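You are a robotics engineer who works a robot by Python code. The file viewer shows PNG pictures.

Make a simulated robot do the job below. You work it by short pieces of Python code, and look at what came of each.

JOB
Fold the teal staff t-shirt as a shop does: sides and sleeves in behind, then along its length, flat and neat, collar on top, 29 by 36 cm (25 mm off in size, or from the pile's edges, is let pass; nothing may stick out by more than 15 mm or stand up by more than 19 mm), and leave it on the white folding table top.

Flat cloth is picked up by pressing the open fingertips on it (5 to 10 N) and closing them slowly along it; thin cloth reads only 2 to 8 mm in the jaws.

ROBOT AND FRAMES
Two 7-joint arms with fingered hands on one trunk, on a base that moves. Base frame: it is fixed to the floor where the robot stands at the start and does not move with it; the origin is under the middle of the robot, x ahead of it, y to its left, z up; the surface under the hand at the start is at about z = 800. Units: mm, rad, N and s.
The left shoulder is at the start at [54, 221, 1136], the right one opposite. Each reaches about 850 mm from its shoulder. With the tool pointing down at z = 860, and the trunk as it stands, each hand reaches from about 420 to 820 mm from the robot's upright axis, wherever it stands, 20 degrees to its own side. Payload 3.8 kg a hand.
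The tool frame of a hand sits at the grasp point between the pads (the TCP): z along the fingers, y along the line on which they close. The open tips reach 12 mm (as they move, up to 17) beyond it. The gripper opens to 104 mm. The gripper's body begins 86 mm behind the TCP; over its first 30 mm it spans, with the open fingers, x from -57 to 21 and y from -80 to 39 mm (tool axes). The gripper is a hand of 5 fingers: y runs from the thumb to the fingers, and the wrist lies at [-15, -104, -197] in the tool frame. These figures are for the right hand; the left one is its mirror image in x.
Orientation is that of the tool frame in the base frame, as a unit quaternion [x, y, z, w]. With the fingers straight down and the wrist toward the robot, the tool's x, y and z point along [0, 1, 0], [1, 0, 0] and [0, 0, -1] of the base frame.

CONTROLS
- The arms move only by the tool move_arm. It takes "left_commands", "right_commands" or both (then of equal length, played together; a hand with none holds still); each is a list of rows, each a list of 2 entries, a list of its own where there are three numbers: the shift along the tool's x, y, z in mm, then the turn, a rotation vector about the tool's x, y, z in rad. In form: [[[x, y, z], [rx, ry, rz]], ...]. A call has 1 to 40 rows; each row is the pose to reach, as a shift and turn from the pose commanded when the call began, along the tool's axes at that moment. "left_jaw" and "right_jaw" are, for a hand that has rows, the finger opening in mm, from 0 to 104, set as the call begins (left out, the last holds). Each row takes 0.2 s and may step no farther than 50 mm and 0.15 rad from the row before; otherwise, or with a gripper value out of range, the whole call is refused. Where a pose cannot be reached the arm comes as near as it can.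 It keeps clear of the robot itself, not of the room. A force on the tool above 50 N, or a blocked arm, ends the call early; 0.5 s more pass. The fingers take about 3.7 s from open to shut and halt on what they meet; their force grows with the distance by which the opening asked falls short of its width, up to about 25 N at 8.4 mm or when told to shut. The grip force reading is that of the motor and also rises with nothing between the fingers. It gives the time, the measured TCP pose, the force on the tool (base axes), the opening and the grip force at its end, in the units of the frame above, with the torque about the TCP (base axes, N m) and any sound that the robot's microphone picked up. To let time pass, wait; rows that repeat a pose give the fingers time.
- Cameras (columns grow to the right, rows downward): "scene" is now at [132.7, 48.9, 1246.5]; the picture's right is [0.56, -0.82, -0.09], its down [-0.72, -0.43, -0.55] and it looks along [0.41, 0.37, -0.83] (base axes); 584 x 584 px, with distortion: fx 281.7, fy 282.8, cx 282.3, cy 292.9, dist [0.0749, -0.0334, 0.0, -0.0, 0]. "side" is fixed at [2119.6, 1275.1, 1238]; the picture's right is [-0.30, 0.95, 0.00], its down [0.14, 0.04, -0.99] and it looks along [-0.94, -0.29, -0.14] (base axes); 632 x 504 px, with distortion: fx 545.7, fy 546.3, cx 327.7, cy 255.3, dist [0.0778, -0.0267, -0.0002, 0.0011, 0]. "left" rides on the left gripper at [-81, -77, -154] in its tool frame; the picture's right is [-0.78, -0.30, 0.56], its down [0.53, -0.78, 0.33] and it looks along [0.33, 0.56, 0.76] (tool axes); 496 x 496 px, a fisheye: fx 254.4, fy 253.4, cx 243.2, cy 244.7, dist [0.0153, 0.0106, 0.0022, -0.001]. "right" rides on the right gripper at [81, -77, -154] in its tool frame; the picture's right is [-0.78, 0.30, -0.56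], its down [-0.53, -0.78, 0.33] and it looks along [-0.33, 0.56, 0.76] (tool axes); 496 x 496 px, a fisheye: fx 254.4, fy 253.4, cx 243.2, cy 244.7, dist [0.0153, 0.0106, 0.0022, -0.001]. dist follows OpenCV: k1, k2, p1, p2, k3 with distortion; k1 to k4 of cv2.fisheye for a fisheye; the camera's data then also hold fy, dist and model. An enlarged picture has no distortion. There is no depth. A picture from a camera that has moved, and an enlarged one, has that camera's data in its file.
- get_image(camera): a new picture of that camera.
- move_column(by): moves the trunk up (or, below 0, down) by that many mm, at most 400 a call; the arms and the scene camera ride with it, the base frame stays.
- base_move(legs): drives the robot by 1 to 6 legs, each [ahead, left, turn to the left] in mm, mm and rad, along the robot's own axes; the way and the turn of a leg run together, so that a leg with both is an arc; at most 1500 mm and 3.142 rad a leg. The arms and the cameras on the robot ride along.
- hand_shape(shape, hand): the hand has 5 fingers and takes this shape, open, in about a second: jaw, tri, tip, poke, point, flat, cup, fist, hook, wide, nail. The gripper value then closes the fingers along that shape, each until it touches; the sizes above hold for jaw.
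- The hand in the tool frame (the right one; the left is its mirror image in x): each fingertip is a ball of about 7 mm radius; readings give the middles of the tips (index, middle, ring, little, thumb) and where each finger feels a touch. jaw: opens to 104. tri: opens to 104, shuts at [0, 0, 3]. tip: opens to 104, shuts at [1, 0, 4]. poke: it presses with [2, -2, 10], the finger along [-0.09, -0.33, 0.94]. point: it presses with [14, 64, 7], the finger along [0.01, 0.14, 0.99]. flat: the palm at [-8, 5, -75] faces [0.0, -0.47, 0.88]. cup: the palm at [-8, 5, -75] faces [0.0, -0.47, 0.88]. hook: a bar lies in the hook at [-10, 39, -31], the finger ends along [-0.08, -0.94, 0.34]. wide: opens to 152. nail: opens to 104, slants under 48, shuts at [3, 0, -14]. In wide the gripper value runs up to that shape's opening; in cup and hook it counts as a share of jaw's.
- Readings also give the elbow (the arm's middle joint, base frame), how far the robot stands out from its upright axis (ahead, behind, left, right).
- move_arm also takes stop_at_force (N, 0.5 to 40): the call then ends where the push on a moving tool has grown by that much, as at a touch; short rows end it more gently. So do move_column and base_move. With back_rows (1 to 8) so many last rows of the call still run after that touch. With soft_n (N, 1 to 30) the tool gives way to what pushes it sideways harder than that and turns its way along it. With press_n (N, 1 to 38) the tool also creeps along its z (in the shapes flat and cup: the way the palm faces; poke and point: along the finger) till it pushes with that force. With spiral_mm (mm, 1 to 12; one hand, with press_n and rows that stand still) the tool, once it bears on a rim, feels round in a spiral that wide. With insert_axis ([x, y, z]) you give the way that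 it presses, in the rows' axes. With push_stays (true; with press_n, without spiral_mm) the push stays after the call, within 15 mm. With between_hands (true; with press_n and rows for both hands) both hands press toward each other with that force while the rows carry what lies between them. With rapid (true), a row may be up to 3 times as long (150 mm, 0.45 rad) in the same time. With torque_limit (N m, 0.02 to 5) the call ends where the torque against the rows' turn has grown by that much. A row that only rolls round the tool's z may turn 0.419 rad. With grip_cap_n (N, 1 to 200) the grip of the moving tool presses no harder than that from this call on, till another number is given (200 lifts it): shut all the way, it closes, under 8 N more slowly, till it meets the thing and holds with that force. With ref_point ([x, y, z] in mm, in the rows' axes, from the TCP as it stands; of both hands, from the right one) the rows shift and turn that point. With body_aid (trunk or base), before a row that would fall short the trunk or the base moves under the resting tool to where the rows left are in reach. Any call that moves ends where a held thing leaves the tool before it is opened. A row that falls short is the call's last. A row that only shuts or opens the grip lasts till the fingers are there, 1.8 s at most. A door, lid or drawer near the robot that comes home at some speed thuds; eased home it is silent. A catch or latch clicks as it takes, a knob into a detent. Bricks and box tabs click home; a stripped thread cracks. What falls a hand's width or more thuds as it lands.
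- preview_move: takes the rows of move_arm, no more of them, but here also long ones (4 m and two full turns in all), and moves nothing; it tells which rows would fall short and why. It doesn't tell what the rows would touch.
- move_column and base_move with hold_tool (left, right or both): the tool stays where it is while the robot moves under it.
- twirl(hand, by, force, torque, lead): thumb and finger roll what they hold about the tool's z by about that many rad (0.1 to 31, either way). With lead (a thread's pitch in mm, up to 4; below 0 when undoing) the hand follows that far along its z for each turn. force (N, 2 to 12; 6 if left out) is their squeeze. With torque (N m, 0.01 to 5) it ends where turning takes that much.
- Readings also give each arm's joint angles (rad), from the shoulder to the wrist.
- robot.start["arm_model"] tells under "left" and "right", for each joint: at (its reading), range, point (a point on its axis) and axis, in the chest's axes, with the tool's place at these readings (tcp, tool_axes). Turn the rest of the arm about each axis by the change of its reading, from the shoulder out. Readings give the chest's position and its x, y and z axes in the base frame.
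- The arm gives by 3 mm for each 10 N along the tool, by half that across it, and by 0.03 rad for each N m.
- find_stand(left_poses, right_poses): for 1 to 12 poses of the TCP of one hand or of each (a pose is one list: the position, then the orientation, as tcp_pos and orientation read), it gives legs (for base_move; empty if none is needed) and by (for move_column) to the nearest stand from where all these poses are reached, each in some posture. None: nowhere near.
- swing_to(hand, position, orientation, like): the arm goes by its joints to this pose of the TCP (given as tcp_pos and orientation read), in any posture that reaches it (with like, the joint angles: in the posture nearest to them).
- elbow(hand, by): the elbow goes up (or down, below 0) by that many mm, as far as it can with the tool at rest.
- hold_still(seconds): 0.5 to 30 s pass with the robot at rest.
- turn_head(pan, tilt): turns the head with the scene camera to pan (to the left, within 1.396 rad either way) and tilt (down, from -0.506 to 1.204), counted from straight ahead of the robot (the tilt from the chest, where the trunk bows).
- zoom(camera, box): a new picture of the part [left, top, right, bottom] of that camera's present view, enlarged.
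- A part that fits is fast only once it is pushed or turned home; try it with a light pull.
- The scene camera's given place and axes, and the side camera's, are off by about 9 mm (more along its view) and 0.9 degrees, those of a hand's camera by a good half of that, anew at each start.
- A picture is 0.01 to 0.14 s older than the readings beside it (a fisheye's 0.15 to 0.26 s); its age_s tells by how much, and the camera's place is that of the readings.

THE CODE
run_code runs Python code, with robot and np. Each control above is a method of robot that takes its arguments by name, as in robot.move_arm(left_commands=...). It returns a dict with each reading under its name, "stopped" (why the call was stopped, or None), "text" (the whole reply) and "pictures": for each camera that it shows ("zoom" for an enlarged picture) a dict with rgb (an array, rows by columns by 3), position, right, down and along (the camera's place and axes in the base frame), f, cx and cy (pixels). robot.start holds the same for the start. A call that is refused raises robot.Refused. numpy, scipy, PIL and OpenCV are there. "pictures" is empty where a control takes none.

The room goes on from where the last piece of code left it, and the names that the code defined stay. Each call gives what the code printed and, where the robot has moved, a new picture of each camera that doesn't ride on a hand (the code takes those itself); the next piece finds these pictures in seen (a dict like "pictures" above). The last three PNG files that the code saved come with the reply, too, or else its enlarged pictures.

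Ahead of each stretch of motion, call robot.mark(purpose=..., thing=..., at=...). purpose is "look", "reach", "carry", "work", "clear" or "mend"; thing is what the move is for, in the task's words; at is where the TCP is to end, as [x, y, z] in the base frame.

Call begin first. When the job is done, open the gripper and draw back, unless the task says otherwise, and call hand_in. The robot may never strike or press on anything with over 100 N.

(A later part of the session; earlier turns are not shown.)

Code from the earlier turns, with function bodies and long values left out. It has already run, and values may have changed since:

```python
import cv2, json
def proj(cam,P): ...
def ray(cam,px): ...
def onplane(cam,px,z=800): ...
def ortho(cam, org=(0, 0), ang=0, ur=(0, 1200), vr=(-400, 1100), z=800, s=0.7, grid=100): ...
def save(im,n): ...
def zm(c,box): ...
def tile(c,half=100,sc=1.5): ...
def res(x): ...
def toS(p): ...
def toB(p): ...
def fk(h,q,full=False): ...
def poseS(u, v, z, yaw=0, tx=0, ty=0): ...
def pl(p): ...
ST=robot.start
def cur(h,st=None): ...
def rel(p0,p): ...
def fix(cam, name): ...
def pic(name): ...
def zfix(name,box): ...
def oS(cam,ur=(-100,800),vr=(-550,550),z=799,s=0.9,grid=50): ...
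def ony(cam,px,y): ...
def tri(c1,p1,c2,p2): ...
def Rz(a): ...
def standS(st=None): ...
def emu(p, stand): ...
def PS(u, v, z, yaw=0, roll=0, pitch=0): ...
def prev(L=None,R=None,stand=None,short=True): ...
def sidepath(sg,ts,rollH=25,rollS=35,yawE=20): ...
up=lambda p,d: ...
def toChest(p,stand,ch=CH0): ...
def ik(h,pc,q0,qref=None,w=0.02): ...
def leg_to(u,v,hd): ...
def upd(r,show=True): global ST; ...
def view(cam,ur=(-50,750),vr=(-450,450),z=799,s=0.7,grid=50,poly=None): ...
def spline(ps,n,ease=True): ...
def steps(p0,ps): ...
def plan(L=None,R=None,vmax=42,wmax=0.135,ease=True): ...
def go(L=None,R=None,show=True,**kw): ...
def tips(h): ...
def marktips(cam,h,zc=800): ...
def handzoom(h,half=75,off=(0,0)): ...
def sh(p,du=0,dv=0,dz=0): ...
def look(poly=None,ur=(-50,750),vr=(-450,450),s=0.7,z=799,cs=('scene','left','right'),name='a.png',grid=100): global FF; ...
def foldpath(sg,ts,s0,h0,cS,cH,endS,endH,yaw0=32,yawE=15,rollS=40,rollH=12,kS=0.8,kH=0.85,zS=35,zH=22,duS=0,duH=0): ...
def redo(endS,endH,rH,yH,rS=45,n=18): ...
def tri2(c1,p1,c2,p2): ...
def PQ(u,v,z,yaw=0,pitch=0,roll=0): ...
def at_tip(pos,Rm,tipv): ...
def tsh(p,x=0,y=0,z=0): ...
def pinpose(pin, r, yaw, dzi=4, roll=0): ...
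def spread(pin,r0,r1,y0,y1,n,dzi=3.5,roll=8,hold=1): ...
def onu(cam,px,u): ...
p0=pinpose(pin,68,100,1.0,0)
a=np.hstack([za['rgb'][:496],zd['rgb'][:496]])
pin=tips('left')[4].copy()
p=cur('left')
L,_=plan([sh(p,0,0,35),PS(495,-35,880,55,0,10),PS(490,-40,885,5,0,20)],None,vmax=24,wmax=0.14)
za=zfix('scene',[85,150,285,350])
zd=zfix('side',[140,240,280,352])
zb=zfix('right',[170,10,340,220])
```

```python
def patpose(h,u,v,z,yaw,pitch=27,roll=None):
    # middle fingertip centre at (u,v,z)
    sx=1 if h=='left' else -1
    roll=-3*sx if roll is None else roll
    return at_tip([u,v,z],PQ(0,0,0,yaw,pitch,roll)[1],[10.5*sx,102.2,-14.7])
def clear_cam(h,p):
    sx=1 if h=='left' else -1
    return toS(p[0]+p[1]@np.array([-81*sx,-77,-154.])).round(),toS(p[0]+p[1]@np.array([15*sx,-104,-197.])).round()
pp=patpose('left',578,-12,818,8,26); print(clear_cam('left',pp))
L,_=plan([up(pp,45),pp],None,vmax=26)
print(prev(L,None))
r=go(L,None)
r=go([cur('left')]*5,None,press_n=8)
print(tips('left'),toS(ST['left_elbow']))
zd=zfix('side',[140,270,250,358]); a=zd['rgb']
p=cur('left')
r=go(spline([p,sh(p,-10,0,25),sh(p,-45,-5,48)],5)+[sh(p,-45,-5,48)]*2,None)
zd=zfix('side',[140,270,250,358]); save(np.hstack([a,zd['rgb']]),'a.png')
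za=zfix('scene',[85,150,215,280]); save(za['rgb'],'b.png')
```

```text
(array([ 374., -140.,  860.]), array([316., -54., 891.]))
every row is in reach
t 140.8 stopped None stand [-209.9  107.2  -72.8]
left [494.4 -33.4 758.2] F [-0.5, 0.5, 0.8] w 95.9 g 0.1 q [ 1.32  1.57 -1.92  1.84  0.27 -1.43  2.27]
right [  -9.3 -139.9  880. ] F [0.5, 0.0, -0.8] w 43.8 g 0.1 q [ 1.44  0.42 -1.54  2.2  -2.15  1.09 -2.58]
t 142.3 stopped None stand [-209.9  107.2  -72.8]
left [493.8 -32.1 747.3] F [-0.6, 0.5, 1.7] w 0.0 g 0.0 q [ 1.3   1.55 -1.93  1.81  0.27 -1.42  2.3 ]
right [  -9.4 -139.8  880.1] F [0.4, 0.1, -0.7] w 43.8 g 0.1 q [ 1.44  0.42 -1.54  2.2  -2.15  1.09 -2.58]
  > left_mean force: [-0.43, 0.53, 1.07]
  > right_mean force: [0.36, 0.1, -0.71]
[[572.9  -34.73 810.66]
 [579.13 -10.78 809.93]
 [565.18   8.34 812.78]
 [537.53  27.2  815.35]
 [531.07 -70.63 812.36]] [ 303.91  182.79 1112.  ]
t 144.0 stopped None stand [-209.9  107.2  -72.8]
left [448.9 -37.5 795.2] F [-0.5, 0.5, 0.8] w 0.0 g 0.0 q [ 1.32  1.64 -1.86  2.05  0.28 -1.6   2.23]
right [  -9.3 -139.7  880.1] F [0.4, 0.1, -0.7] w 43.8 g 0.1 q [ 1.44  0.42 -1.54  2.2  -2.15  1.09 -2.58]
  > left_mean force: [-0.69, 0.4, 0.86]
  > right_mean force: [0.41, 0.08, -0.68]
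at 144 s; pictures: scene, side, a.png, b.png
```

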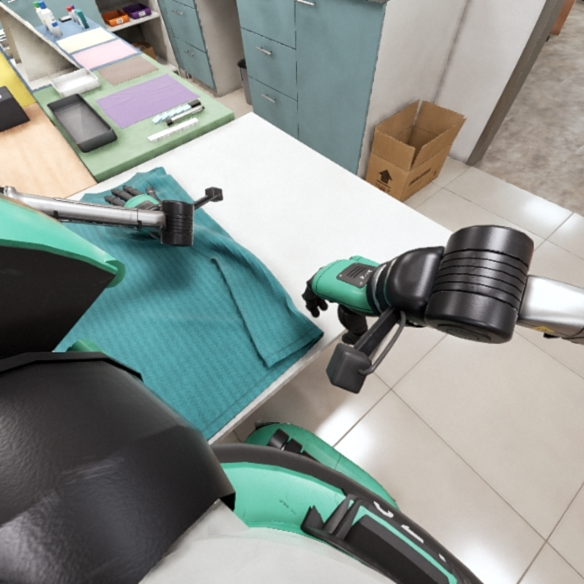

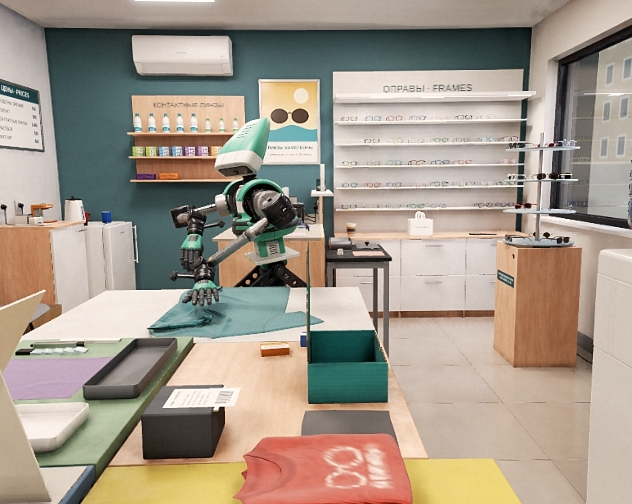

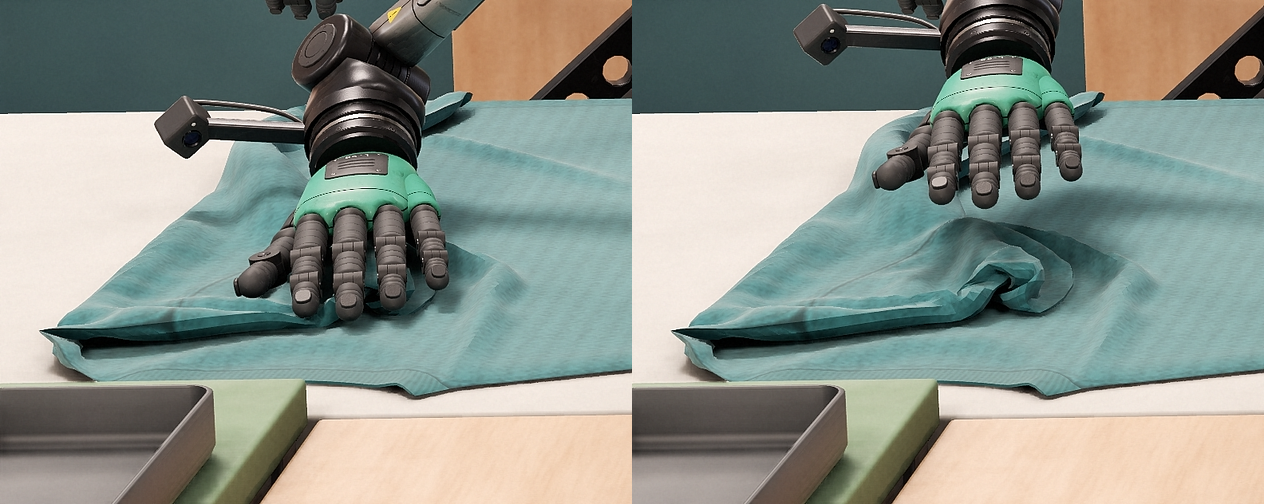

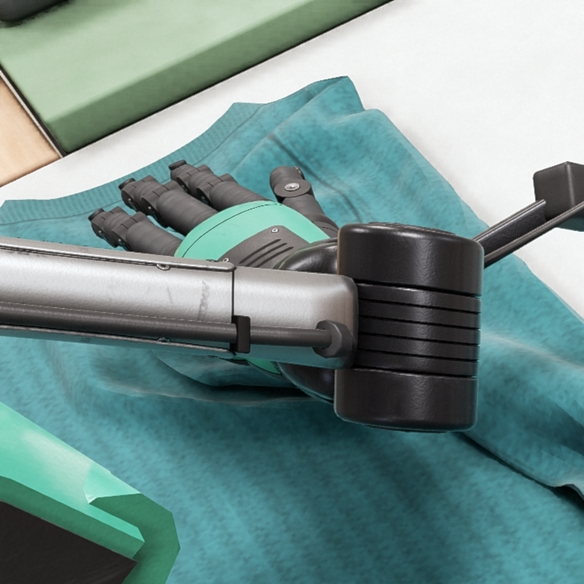

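```python
look(s=0.7)
save(FF['scene']['rgb'],'b.png')
sd=pic('side'); print(proj(sd,toB([350,0,800])))
q=proj(sd,toB([350,0,800]))
z=zfix('side',[int(q[0]-150),int(q[1]-90),int(q[0]+150),int(q[1]+60)])
save(z['rgb'],'c.png')
print(z['rgb'].shape)
```

```text
[218.08 309.28]
(504, 632, 3)
at 144 s; pictures: a.png, b.png, c.png
```

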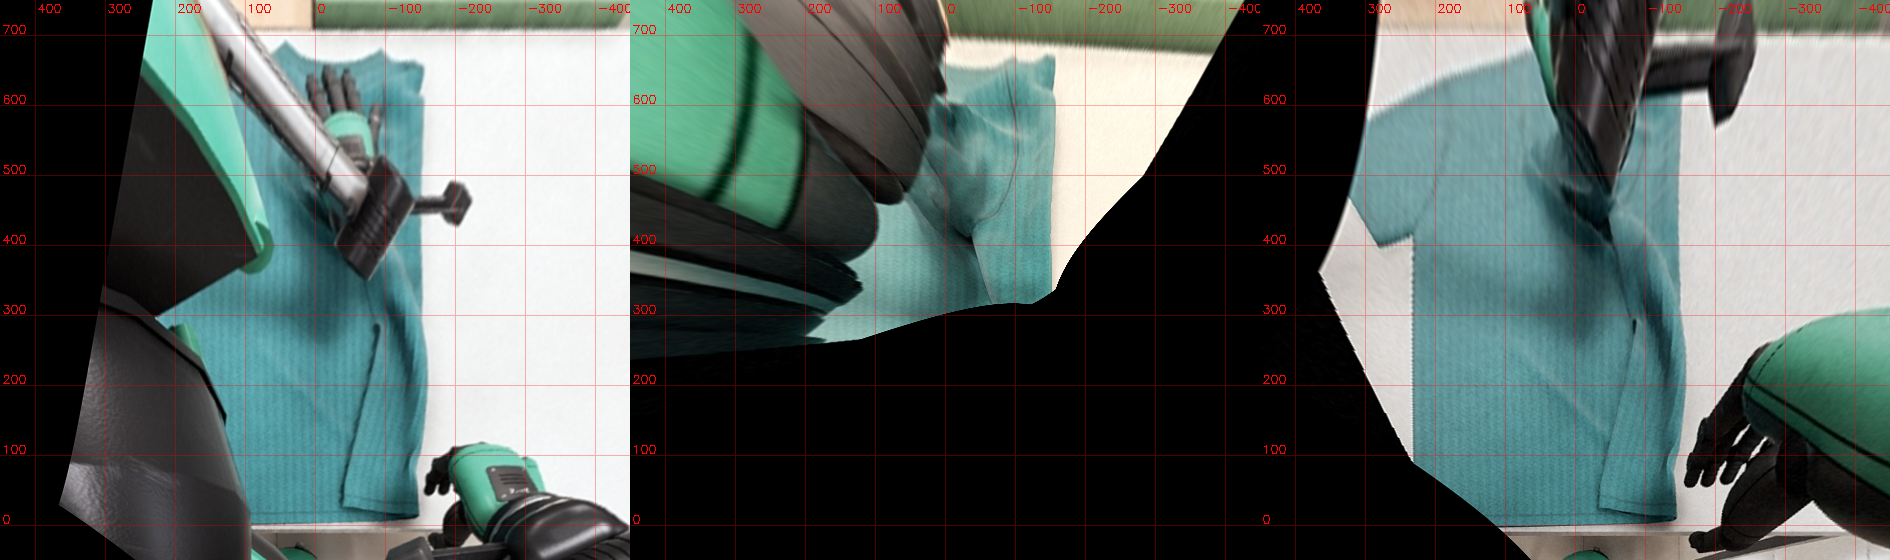

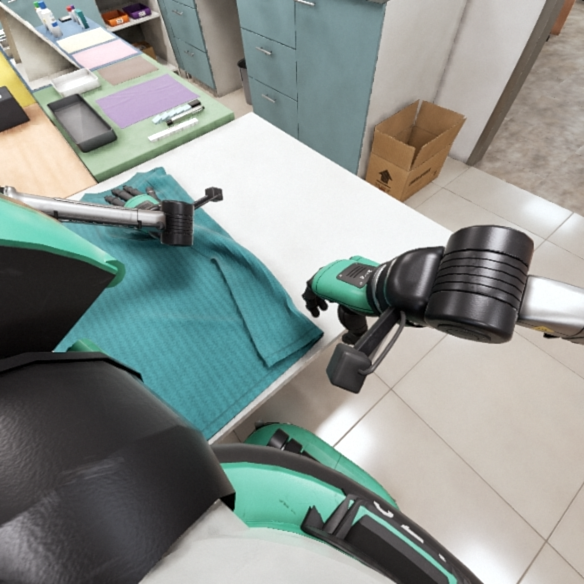

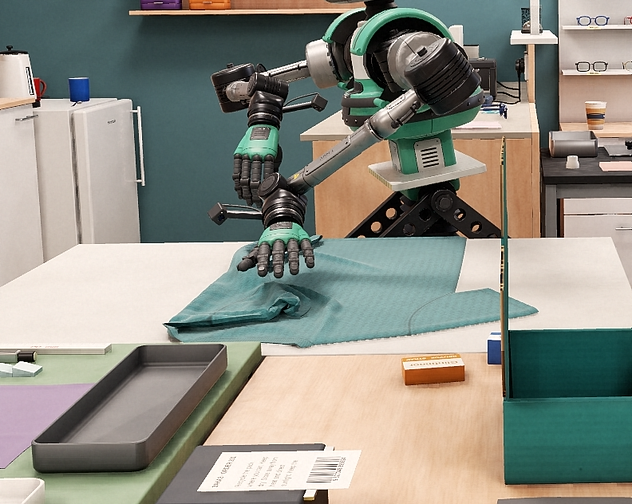

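```python
q=proj(sd,toB([520,-50,810]))
print(q)
z=zfix('side',[int(q[0]-52),int(q[1]-42),int(q[0]+52),int(q[1]+42)])
save(z['rgb'],'a.png')
L=pic('left'); save(L['rgb'],'b.png')
q=proj(L,toB([520,-50,810])); print(q)
z2=zfix('left',[int(q[0]-110),int(q[1]-110),int(q[0]+110),int(q[1]+110)])
save(z2['rgb'],'c.png')
```

```text
[191.37 319.96]
[254.15 216.29]
at 144 s; pictures: a.png, b.png, c.png
```

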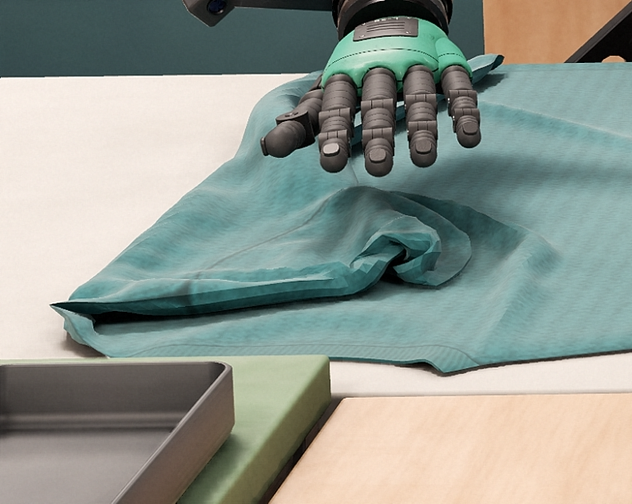

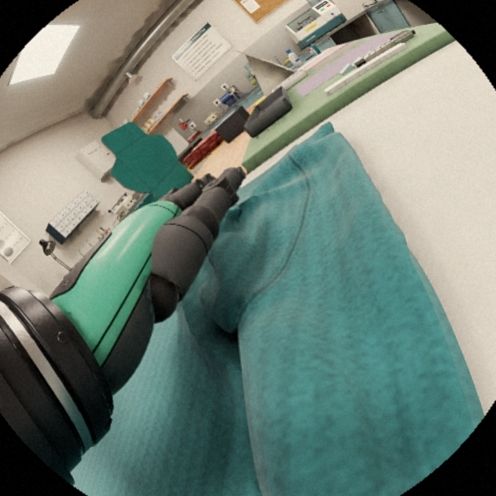

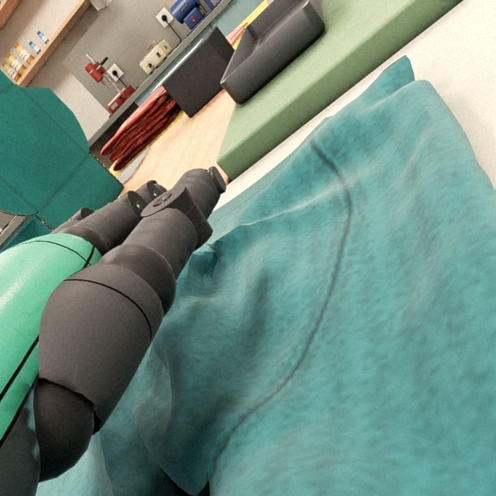

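```python
Rr=pic('right'); print('right cam',toS(Rr['position']))
q=proj(Rr,toB([250,-90,810])); print(q)
z1=zfix('right',[int(q[0]-110),int(q[1]-110),int(q[0]+110),int(q[1]+110)])
save(np.hstack([Rr['rgb'],z1['rgb']]),'a.png')
Sc=pic('scene'); print('scene cam',toS(Sc['position']))
q=proj(Sc,toB([200,-90,810])); print(q)
z2=zfix('scene',[int(q[0]-90),int(q[1]-90),int(q[0]+90),int(q[1]+90)])
save(z2['rgb'],'b.png')
q=proj(sd,toB([250,-60,810])); print(q, toS(sd['position']))
z3=zfix('side',[int(q[0]-52),int(q[1]-42),int(q[0]+52),int(q[1]+42)])
save(z3['rgb'],'c.png')
```

```text
right cam [ -83.12  -59.1  1034.22]
[242.6  136.02]
scene cam [-121.32    8.17 1247.32]
[234.48 280.56]
[205.67 299.88] [2138.47  323.9  1236.81]
at 144 s; pictures: a.png, b.png, c.png
```

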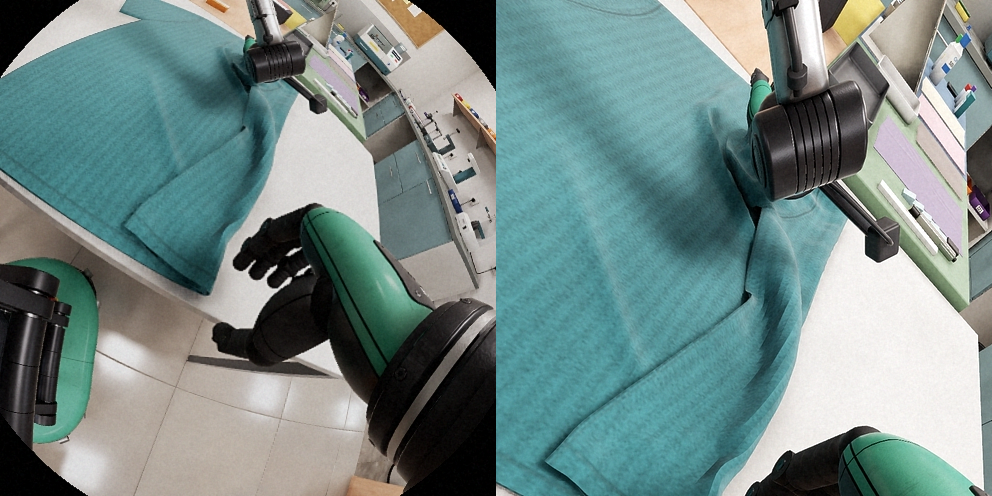

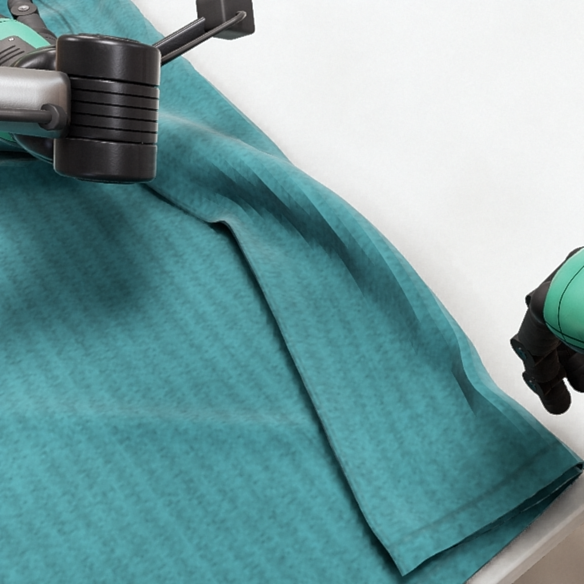

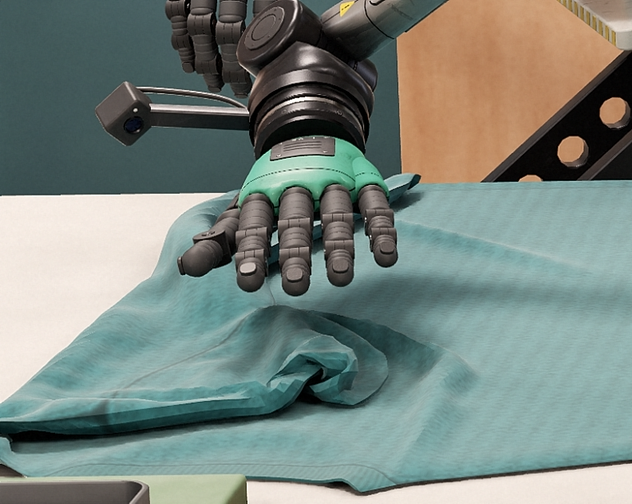

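```python
tgt=PQ(480,110,895,-30,5,0)
L_,_=plan(L=[PQ(455,-10,850,0,20,0),tgt])
print(len(L_),prev(L_))
robot.mark(purpose='mend',thing='right sleeve of the teal t-shirt',at=[float(x) for x in tgt[0]])
go(L_)
upd(robot.hand_shape(shape='tri',hand='left'))
Lc=pic('left'); print(toS(Lc['position']))
q=proj(Lc,toB([490,-20,810])); print(q)
z1=zfix('left',[int(q[0]-110),int(q[1]-110),int(q[0]+110),int(q[1]+110)])
Sc=pic('scene'); q=proj(Sc,toB([470,-30,810])); print(q)
z2=zfix('scene',[int(q[0]-55),int(q[1]-55),int(q[0]+55),int(q[1]+55)])
save(np.hstack([z1['rgb'],z2['rgb'][44:540]]),'b.png')
q=proj(sd,toB([450,-50,810]))
z3=zfix('side',[int(q[0]-52),int(q[1]-42),int(q[0]+52),int(q[1]+42)])
save(z3['rgb'],'c.png')
save(np.hstack([view(z1,(330,700),(-200,130),812,1.8,50),view(z2,(330,700),(-200,130),812,1.8,50)]),'a.png')
```

```text
8 every row is in reach
t 146.2 stopped None stand [-209.9  107.2  -72.8]
left [479.5 110.6 893.8] F [-0.1, 0.2, 0.3] w 0.0 g 0.1 q [ 0.81  2.49 -1.56  2.05  1.04 -0.09  1.11]
right [  -9.3 -139.4  880.2] F [0.4, 0.2, -0.6] w 43.8 g 0.1 q [ 1.44  0.42 -1.54  2.21 -2.15  1.09 -2.58]
t 147.1 stopped None stand [-209.9  107.2  -72.8]
left [479.2 110.2 893.5] F [-0.4, -0.1, 0.3] w 98.0 g 0.1 q [ 0.82  2.48 -1.56  2.06  1.04 -0.09  1.11]
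right [  -9.4 -139.8  880.1] F [0.4, 0.3, -0.7] w 43.8 g 0.1 q [ 1.44  0.42 -1.54  2.21 -2.15  1.09 -2.58]
[ 358.71   85.51 1040.77]
[351.76 204.82]
[146.22 221.66]
at 147 s; pictures: scene, side, b.png, c.png, a.png
```

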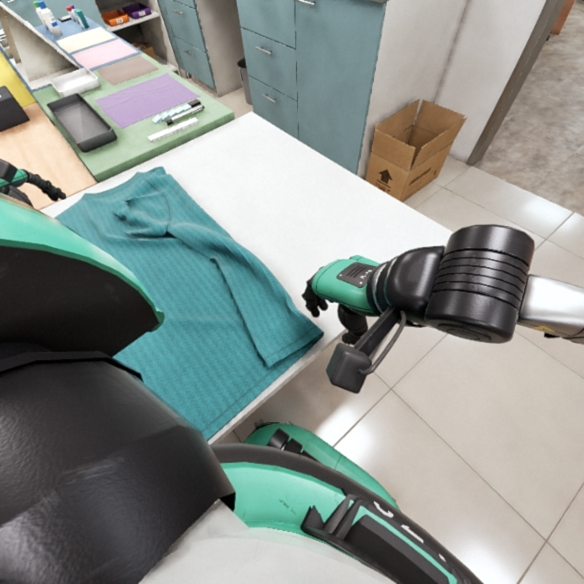

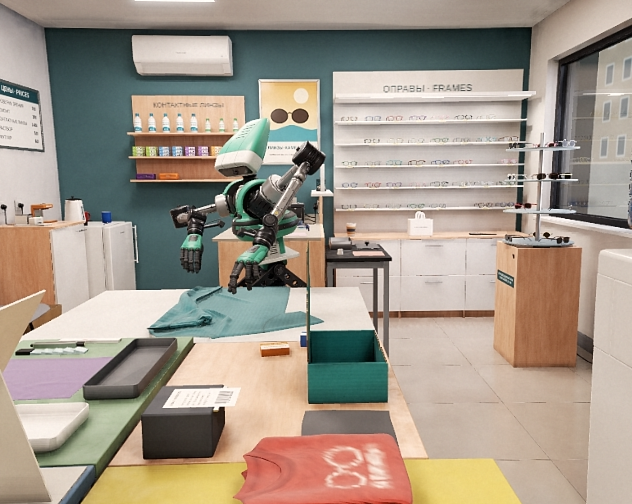

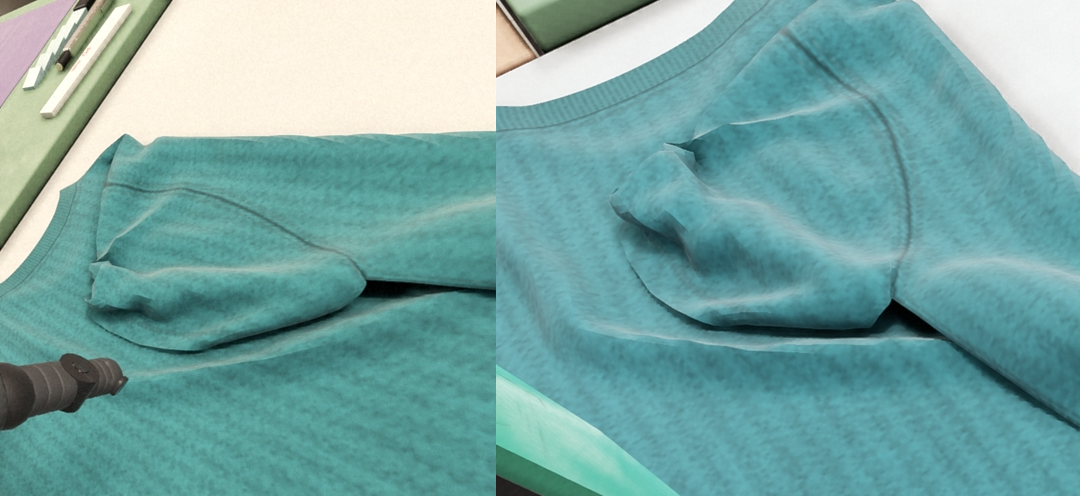

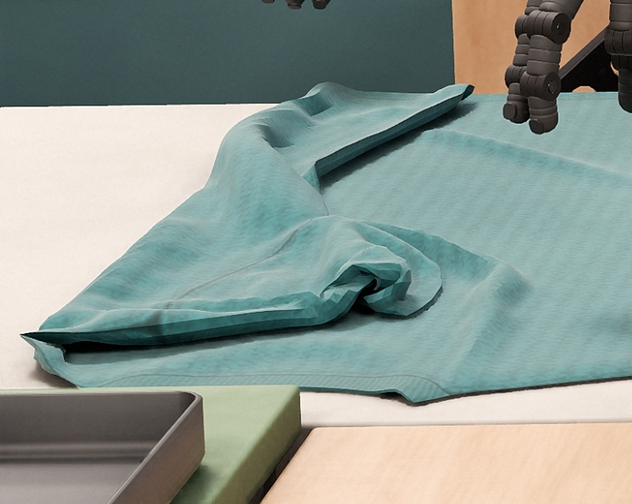

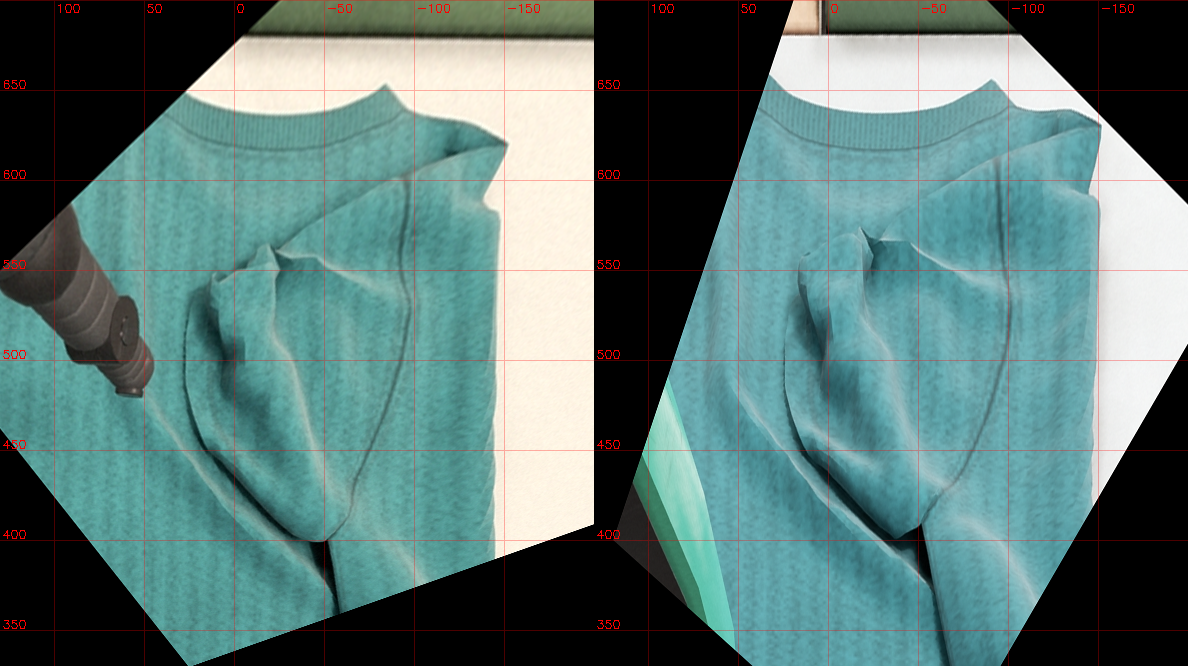

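```python
q=proj(Lc,toB([535,-5,815]))
za=zfix('left',[int(q[0]-42),int(q[1]-42),int(q[0]+42),int(q[1]+42)])
q=proj(Sc,toB([535,-5,815]))
zb=zfix('scene',[int(q[0]-25),int(q[1]-25),int(q[0]+25),int(q[1]+25)])
q=proj(sd,toB([535,-5,815]))
zc=zfix('side',[int(q[0]-25),int(q[1]-20),int(q[0]+25),int(q[1]+20)])
save(za['rgb'],'a.png'); save(zb['rgb'],'b.png'); save(zc['rgb'],'c.png')
```

```text
at 147 s; pictures: a.png, b.png, c.png
```

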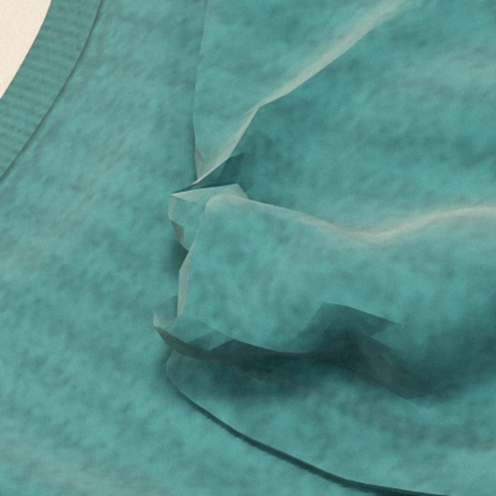

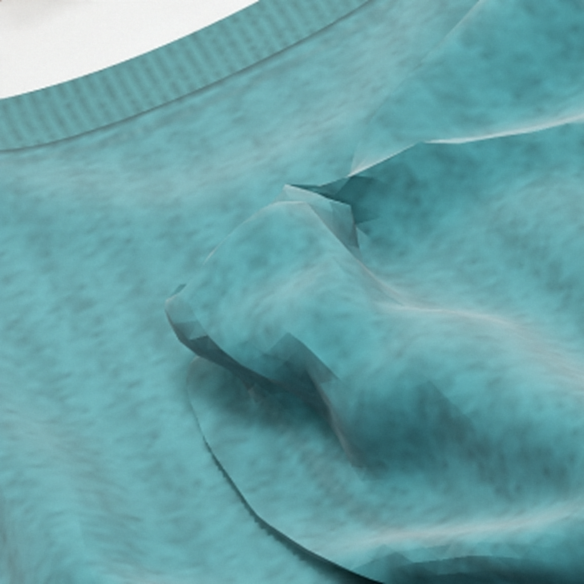

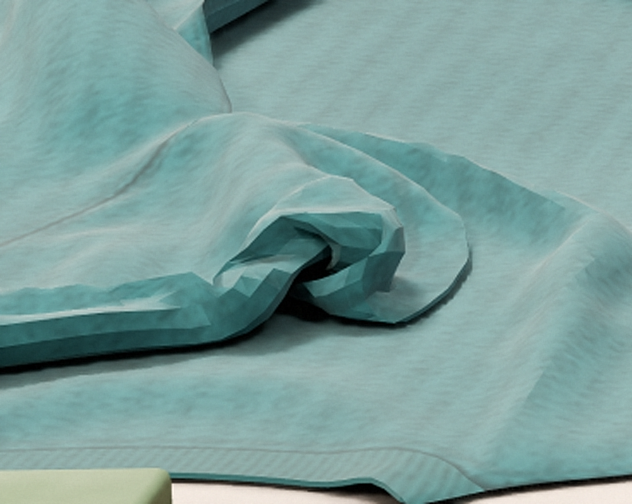

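```python
print('B',tri2(za,(171,195),zb,(285,185)),tri2(za,(171,195),zc,(283,214)),tri2(zb,(285,185),zc,(283,214)))
print('A',tri2(za,(154,315),zb,(166,302)),tri2(za,(154,315),zc,(382,213)),tri2(za,(154,315),zc,(398,235)))
print('notch',tri2(za,(197,181),zb,(350,177)),tri2(za,(197,181),zc,(212,283)))
print('cuff',tri2(za,(168,378),zb,(188,385)),tri2(za,(168,378),zc,(398,323)))
print('hump2',tri2(za,(325,303),zb,(288,333)))
# hem corner
Rr=pic('right')
q=proj(Rr,toB([25,-60,810])); zd=zfix('right',[int(q[0]-70),int(q[1]-70),int(q[0]+70),int(q[1]+70)])
q=proj(Sc,toB([25,-60,810])); ze=zfix('scene',[int(q[0]-50),int(q[1]-50),int(q[0]+50),int(q[1]+50)])
q=proj(sd,toB([25,-70,810])); zf=zfix('side',[int(q[0]-40),int(q[1]-28),int(q[0]+40),int(q[1]+36)])
save(zd['rgb'],'a.png'); save(ze['rgb'],'b.png'); save(zf['rgb'],'c.png')
```

```text
B (array([558.5, -15.8, 820.4]), np.float64(2.9)) (array([549.2, -10.4, 829.1]), np.float64(0.2)) (array([545.6, -13.7, 828.7]), np.float64(5.4))
A (array([538.2,  14.6, 824.2]), np.float64(0.6)) (array([538.3,  12.6, 825.4]), np.float64(4.0)) (array([540.5,  14.1, 821.5]), np.float64(1.3))
notch (array([564. , -26.6, 810.9]), np.float64(5.8)) (array([559. , -24. , 814.4]), np.float64(3.4))
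cuff (array([540.8,  20.7, 804.9]), np.float64(0.6)) (array([545.1,  16.9, 800.5]), np.float64(4.4))
hump2 (array([501.4,   0.9, 830. ]), np.float64(2.5))
at 147 s; pictures: a.png, b.png, c.png
```

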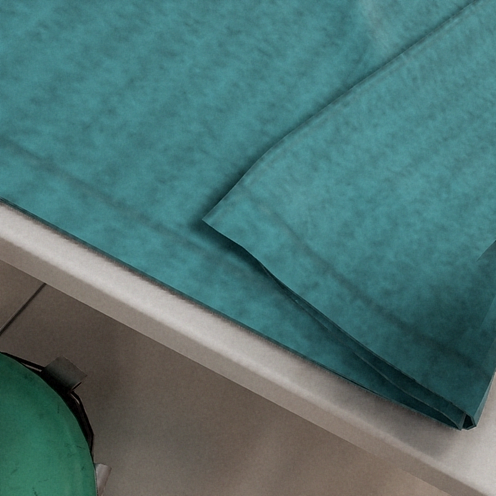

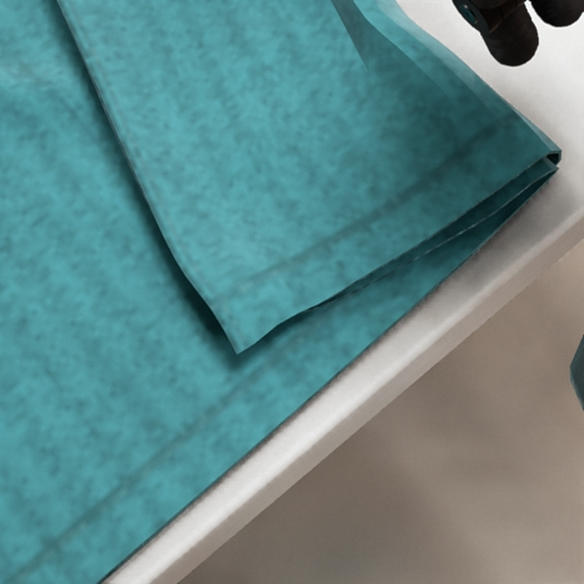

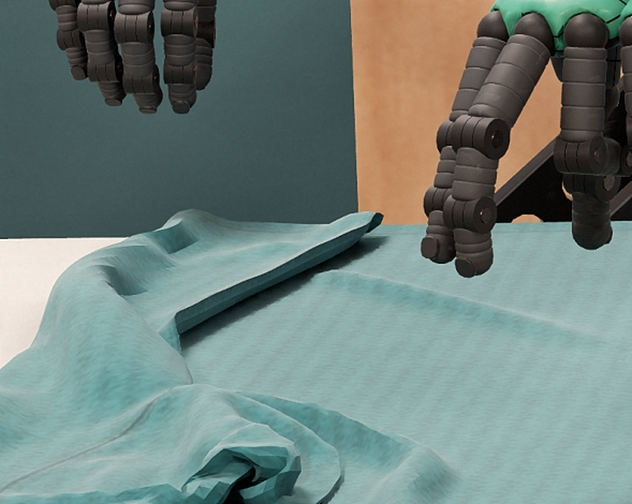

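```python
print('corner',tri2(zd,(203,219),ze,(239,353)),tri2(zd,(203,219),zf,(382,213)),tri2(ze,(239,353),zf,(382,213)))
print('crease end',tri2(zd,(466,414),ze,(560,152)),tri2(zd,(466,414),zf,(188,210)),tri2(ze,(560,152),zf,(188,210)))
print('hem under',toS(onplane(zd,(200,288),799)),toS(onplane(zd,(440,420),799)),toS(onplane(zd,(10,202),799)))
zg=zfix('scene',[150,190,290,330])
save(zg['rgb'],'b.png')
save(np.hstack([view(zg,(-30,480),(-200,60),812,1.6,50),view(pic('right'),(-30,480),(-200,60),812,1.6,50),view(pic('left'),(-30,480),(-200,60),812,1.6,50)]),'a.png')
print(ST['left_fingertips'],ST['right_fingertips'])
```

```text
corner (array([ 18.9, -36.6, 817.6]), np.float64(3.3)) (array([ 20. , -37. , 812.3]), np.float64(3.6)) (array([ 22.1, -38.2, 812.6]), np.float64(0.5))
crease end (array([  10.1, -141.9,  806.7]), np.float64(6.5)) (array([   7.5, -137. ,  812.4]), np.float64(1.1)) (array([   7.8, -140.1,  813.5]), np.float64(5.4))
hem under [  5.57 -45.23 799.  ] [   6.2  -133.16  799.  ] [  0.47   7.89 799.  ]
[[-9.5, 60.6, 2.2], [9.0, 62.7, 3.9], [24.8, -6.9, -49.6], [36.7, -8.2, -55.4], [-10.1, -51.2, 4.6]] [[5.5, 28.8, 3.8], [-10.5, 30.6, 3.6], [-27.7, 29.5, -0.5], [-42.0, 32.2, -11.6], [-0.4, -30.2, 2.5]]
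at 147 s; pictures: b.png, a.png
```

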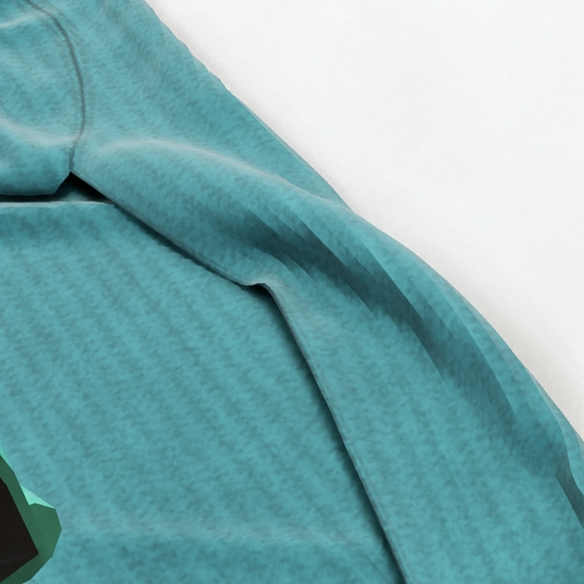

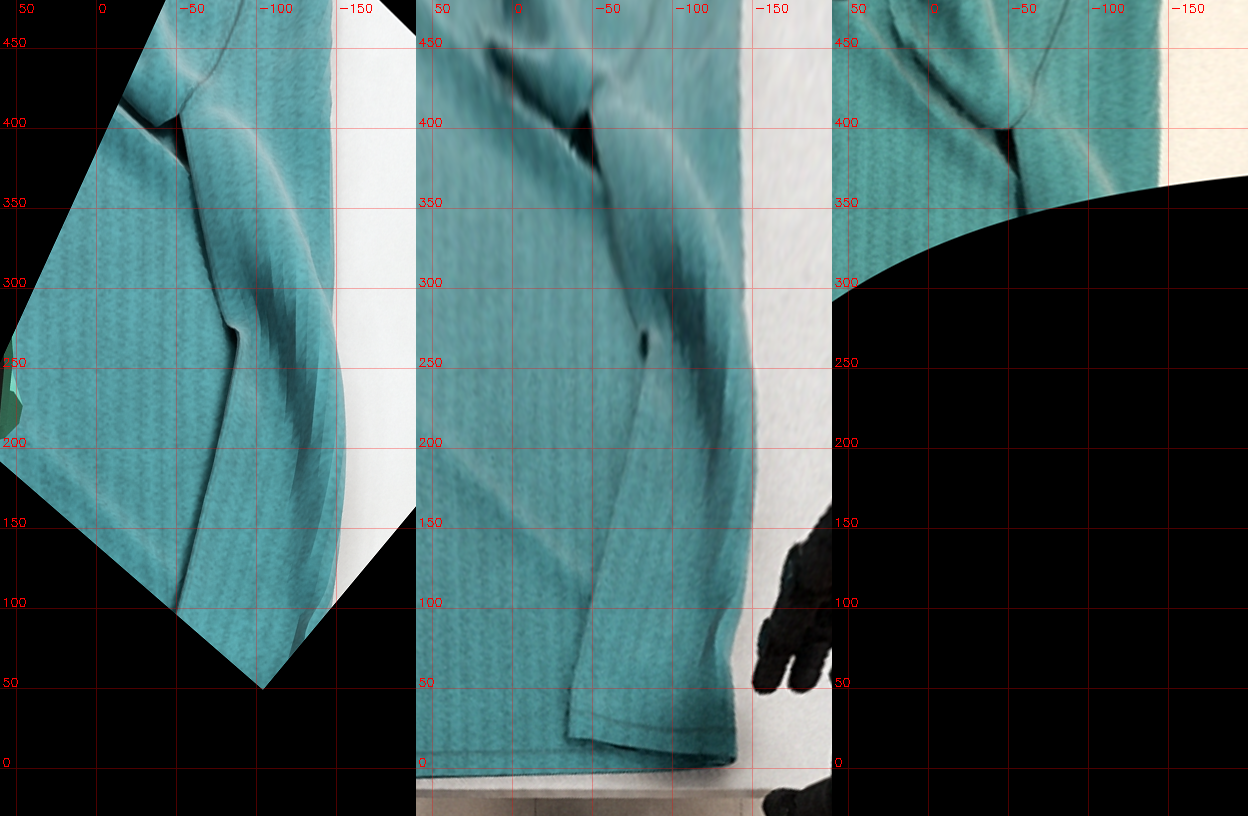

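```python
Lp=[PQ(497,25,860,-90,3,0),PQ(497,25,813,-90,3,0),PQ(480,55,840,-55,3,0)]
Rp=[PQ(30,-47,860,0,3,0),PQ(30,-47,815,0,3,0),PQ(15,-47,835,0,3,0)]
for st in [(-210,107,-72.8),(-210,160,-72.8),(-210,185,-72.8),(-210,210,-72.8)]:
    s=(st[0],st[1],np.radians(st[2]))
    print(st); print(prev(Lp,Rp,s))
```

```text
(-210, 107, -72.8)
every row is in reach
(-210, 160, -72.8)
every row is in reach
(-210, 185, -72.8)
every row is in reach
(-210, 210, -72.8)
every row is in reach
at 147 s; pictures: scene, side
```

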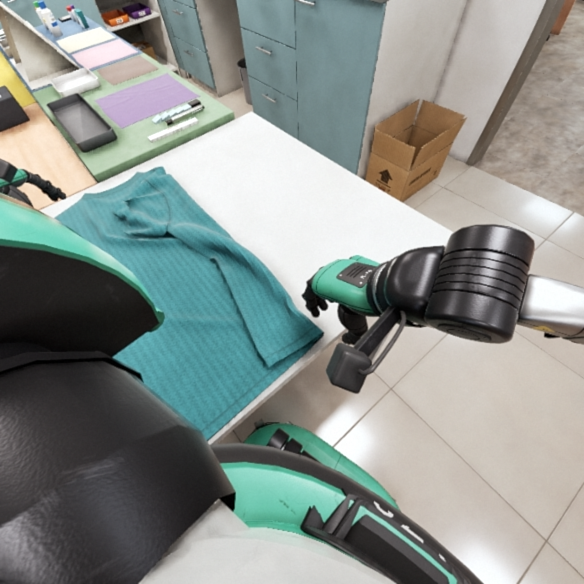

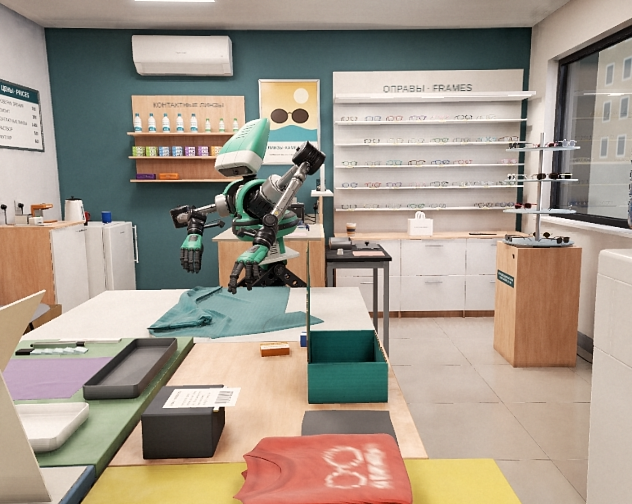

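```python
tl=PQ(497,30,875,-88,3,0); tr=PQ(28,-50,865,0,3,0)
L_,R_=plan(L=[tl],R=[tr])
L_=L_+[L_[-1]]; R_=R_+[R_[-1]]
print(len(L_),prev(L_,R_))
robot.mark(purpose='reach',thing='cuff and hem corner of the right flap of the teal t-shirt',at=[float(x) for x in tl[0]])
go(L_,R_,left_jaw=36,right_jaw=36)
print(ST['left_fingertips'],ST['right_fingertips'])
print(tips('left').round(1)); print(tips('right').round(1))
L1=pic('left'); q=proj(L1,toB([497,10,810])); print(q,toS(L1['position']))
zL1=zfix('left',[int(q[0]-75),int(q[1]-75),int(q[0]+75),int(q[1]+75)])
R1=pic('right'); q=proj(R1,toB([28,-50,810]))
zR1=zfix('right',[int(q[0]-75),int(q[1]-75),int(q[0]+75),int(q[1]+75)])
save(np.hstack([marktips(zL1,'left',803),marktips(zR1,'right',803)]),'a.png')
save(np.hstack([view(zL1,(400,620),(-110,110),808,2.5,50),view(za,(400,620),(-110,110),808,2.5,50),view(zR1,(-50,170),(-160,60),808,2.5,50)]),'b.png')
```

```text
11 every row is in reach
t 149.8 stopped None stand [-209.9  107.2  -72.8]
left [496.4  30.1 875.9] F [0.0, 0.1, 0.2] w 36.0 g 0.1 q [ 0.16  2.19 -1.22  1.49  0.56  0.85  1.13]
right [ 27.4 -49.6 865.2] F [0.1, 0.2, -0.8] w 34.6 g 0.0 q [ 1.35  0.16 -1.63  2.21 -2.43  1.19 -2.32]
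[[-8.7, 25.5, 3.7], [8.7, 25.4, 4.0], [24.3, -6.7, -54.5], [36.2, -9.0, -61.7], [-0.4, -25.2, 3.4]] [[6.2, 24.5, 4.1], [-11.3, 24.4, 3.8], [-27.3, 25.7, 0.2], [-42.3, 27.7, -11.9], [0.2, -25.9, 2.6]]
[[488.6   4.2 873.6]
 [506.    4.9 873.2]
 [520.6  40.6 929.9]
 [532.4  43.8 936.9]
 [495.1  55.1 871.1]]
[[ 52.  -43.4 862.4]
 [ 51.9 -60.9 862.6]
 [ 53.  -76.9 866.3]
 [ 54.4 -91.9 878.4]
 [  1.6 -49.3 861.3]]
[278.24 291.01] [ 411.75  112.67 1026.38]
at 150 s; pictures: scene, side, a.png, b.png
```

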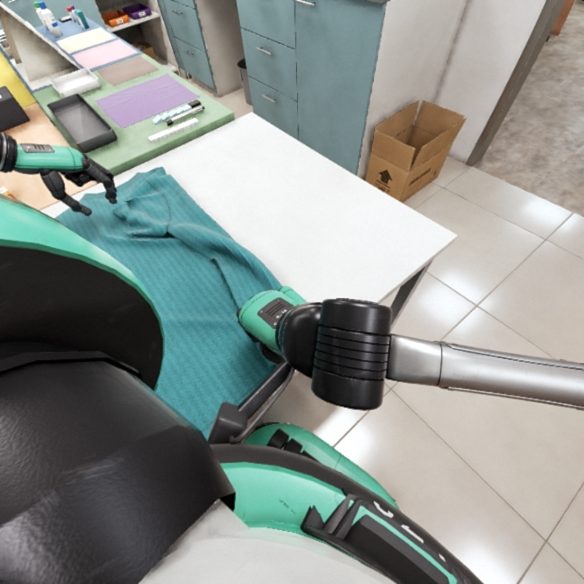

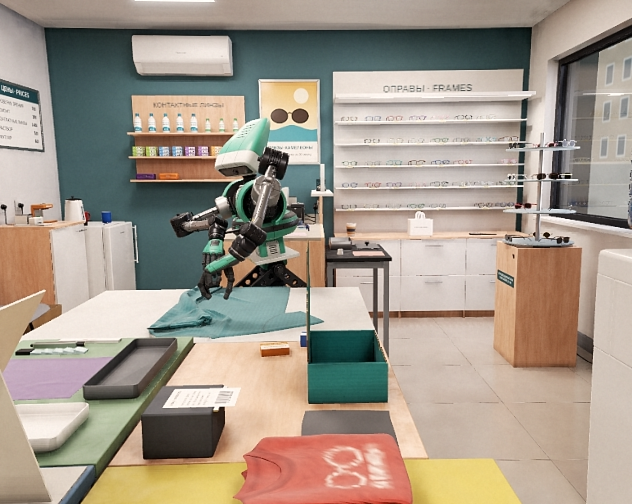

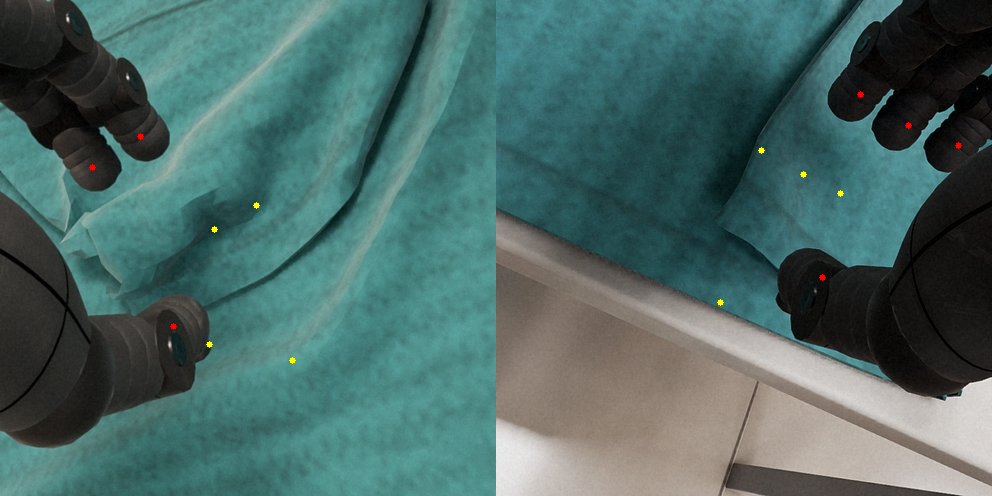

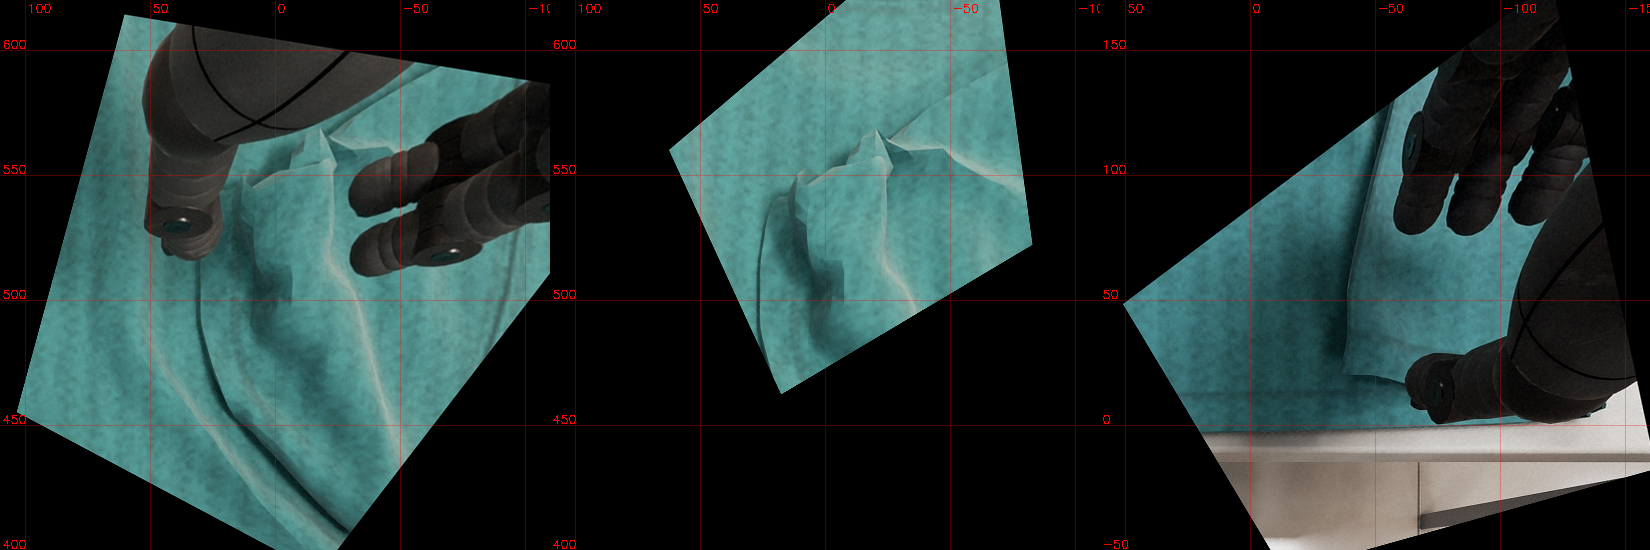

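```python
def hmap(c1,c2,ur,vr,z0=808,s=2.5,dzs=np.arange(-20,36,1.0),win=15):
    # flow-based heights; base view c1
    a=cv2.cvtColor(np.ascontiguousarray(oS(c1,ur,vr,z0,s,0)),cv2.COLOR_RGB2GRAY); b=cv2.cvtColor(np.ascontiguousarray(oS(c2,ur,vr,z0,s,0)),cv2.COLOR_RGB2GRAY)
    def hp(x):
        x=x.astype(np.float32); y=cv2.GaussianBlur(x,(0,0),1.2)-cv2.GaussianBlur(x,(0,0),10); n=np.sqrt(cv2.GaussianBlur(y*y,(0,0),12))+0.5
        return np.clip(128+45*y/n,0,255).astype(np.uint8)
    d=cv2.DISOpticalFlow_create(2); d.setFinestScale(0); d.setPatchSize(16); d.setPatchStride(3)
    fl=d.calc(hp(a),hp(b),None)
    H,W=a.shape; yy,xx=np.mgrid[:H,:W]
    P1=np.stack([ur[1]-yy/s,vr[1]-xx/s,np.full((H,W),z0)],-1); P2=np.stack([ur[1]-(yy+fl[...,1])/s,vr[1]-(xx+fl[...,0])/s,np.full((H,W),z0)],-1)
    o1=toS(c1['position']);o2=toS(c2['position']); d1=P1-o1; d2=P2-o2; w=o1-o2
    A=(d1*d1).sum(-1);B=(d1*d2).sum(-1);C=(d2*d2).sum(-1);D=d1@w;E=d2@w
    t=(B*E-C*D)/(A*C-B*B); P=o1+d1*t[...,None]
    return P,(a>0)&(b>0)
try:
    P,m=hmap(zL1,z1,(400,620),(-110,110))
    for u in (470,485,500,515):
        row=[]
        for v in range(80,-50,-6):
            k=m&(abs(P[...,0]-u)<3)&(abs(P[...,1]-v)<2)
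            row.append('%d:%s'%(v,('%.0f'%np.median(P[...,2][k])) if k.sum()>5 else '-'))
        print(u,' '.join(row))
    hm=cv2.applyColorMap(np.clip((P[...,2]-790)*255/50,0,255).astype(np.uint8),cv2.COLORMAP_TURBO)[...,::-1]*m[...,None]
    save(np.hstack([view(zL1,(400,620),(-110,110),808,2.5,50),hm.astype(np.uint8)]),'a.png')
except Exception as e:
    import traceback; traceback.print_exc()
```

```text
470 80:790 74:790 68:790 62:791 56:794 50:798 44:799 38:797 32:793 26:790 20:790 14:794 8:795 2:794 -4:793 -10:793 -16:800 -22:809 -28:811 -34:810 -40:806 -46:799
485 80:793 74:790 68:784 62:786 56:788 50:790 44:792 38:790 32:789 26:789 20:791 14:791 8:790 2:792 -4:796 -10:805 -16:810 -22:810 -28:810 -34:808 -40:805 -46:799
500 80:788 74:778 68:759 62:751 56:790 50:788 44:755 38:787 32:789 26:789 20:790 14:789 8:789 2:790 -4:808 -10:810 -16:810 -22:822 -28:809 -34:806 -40:801 -46:795
515 80:852 74:803 68:785 62:802 56:797 50:800 44:801 38:787 32:788 26:789 20:790 14:789 8:791 2:805 -4:812 -10:814 -16:812 -22:808 -28:809 -34:824 -40:814 -46:813
at 150 s; pictures: a.png
```

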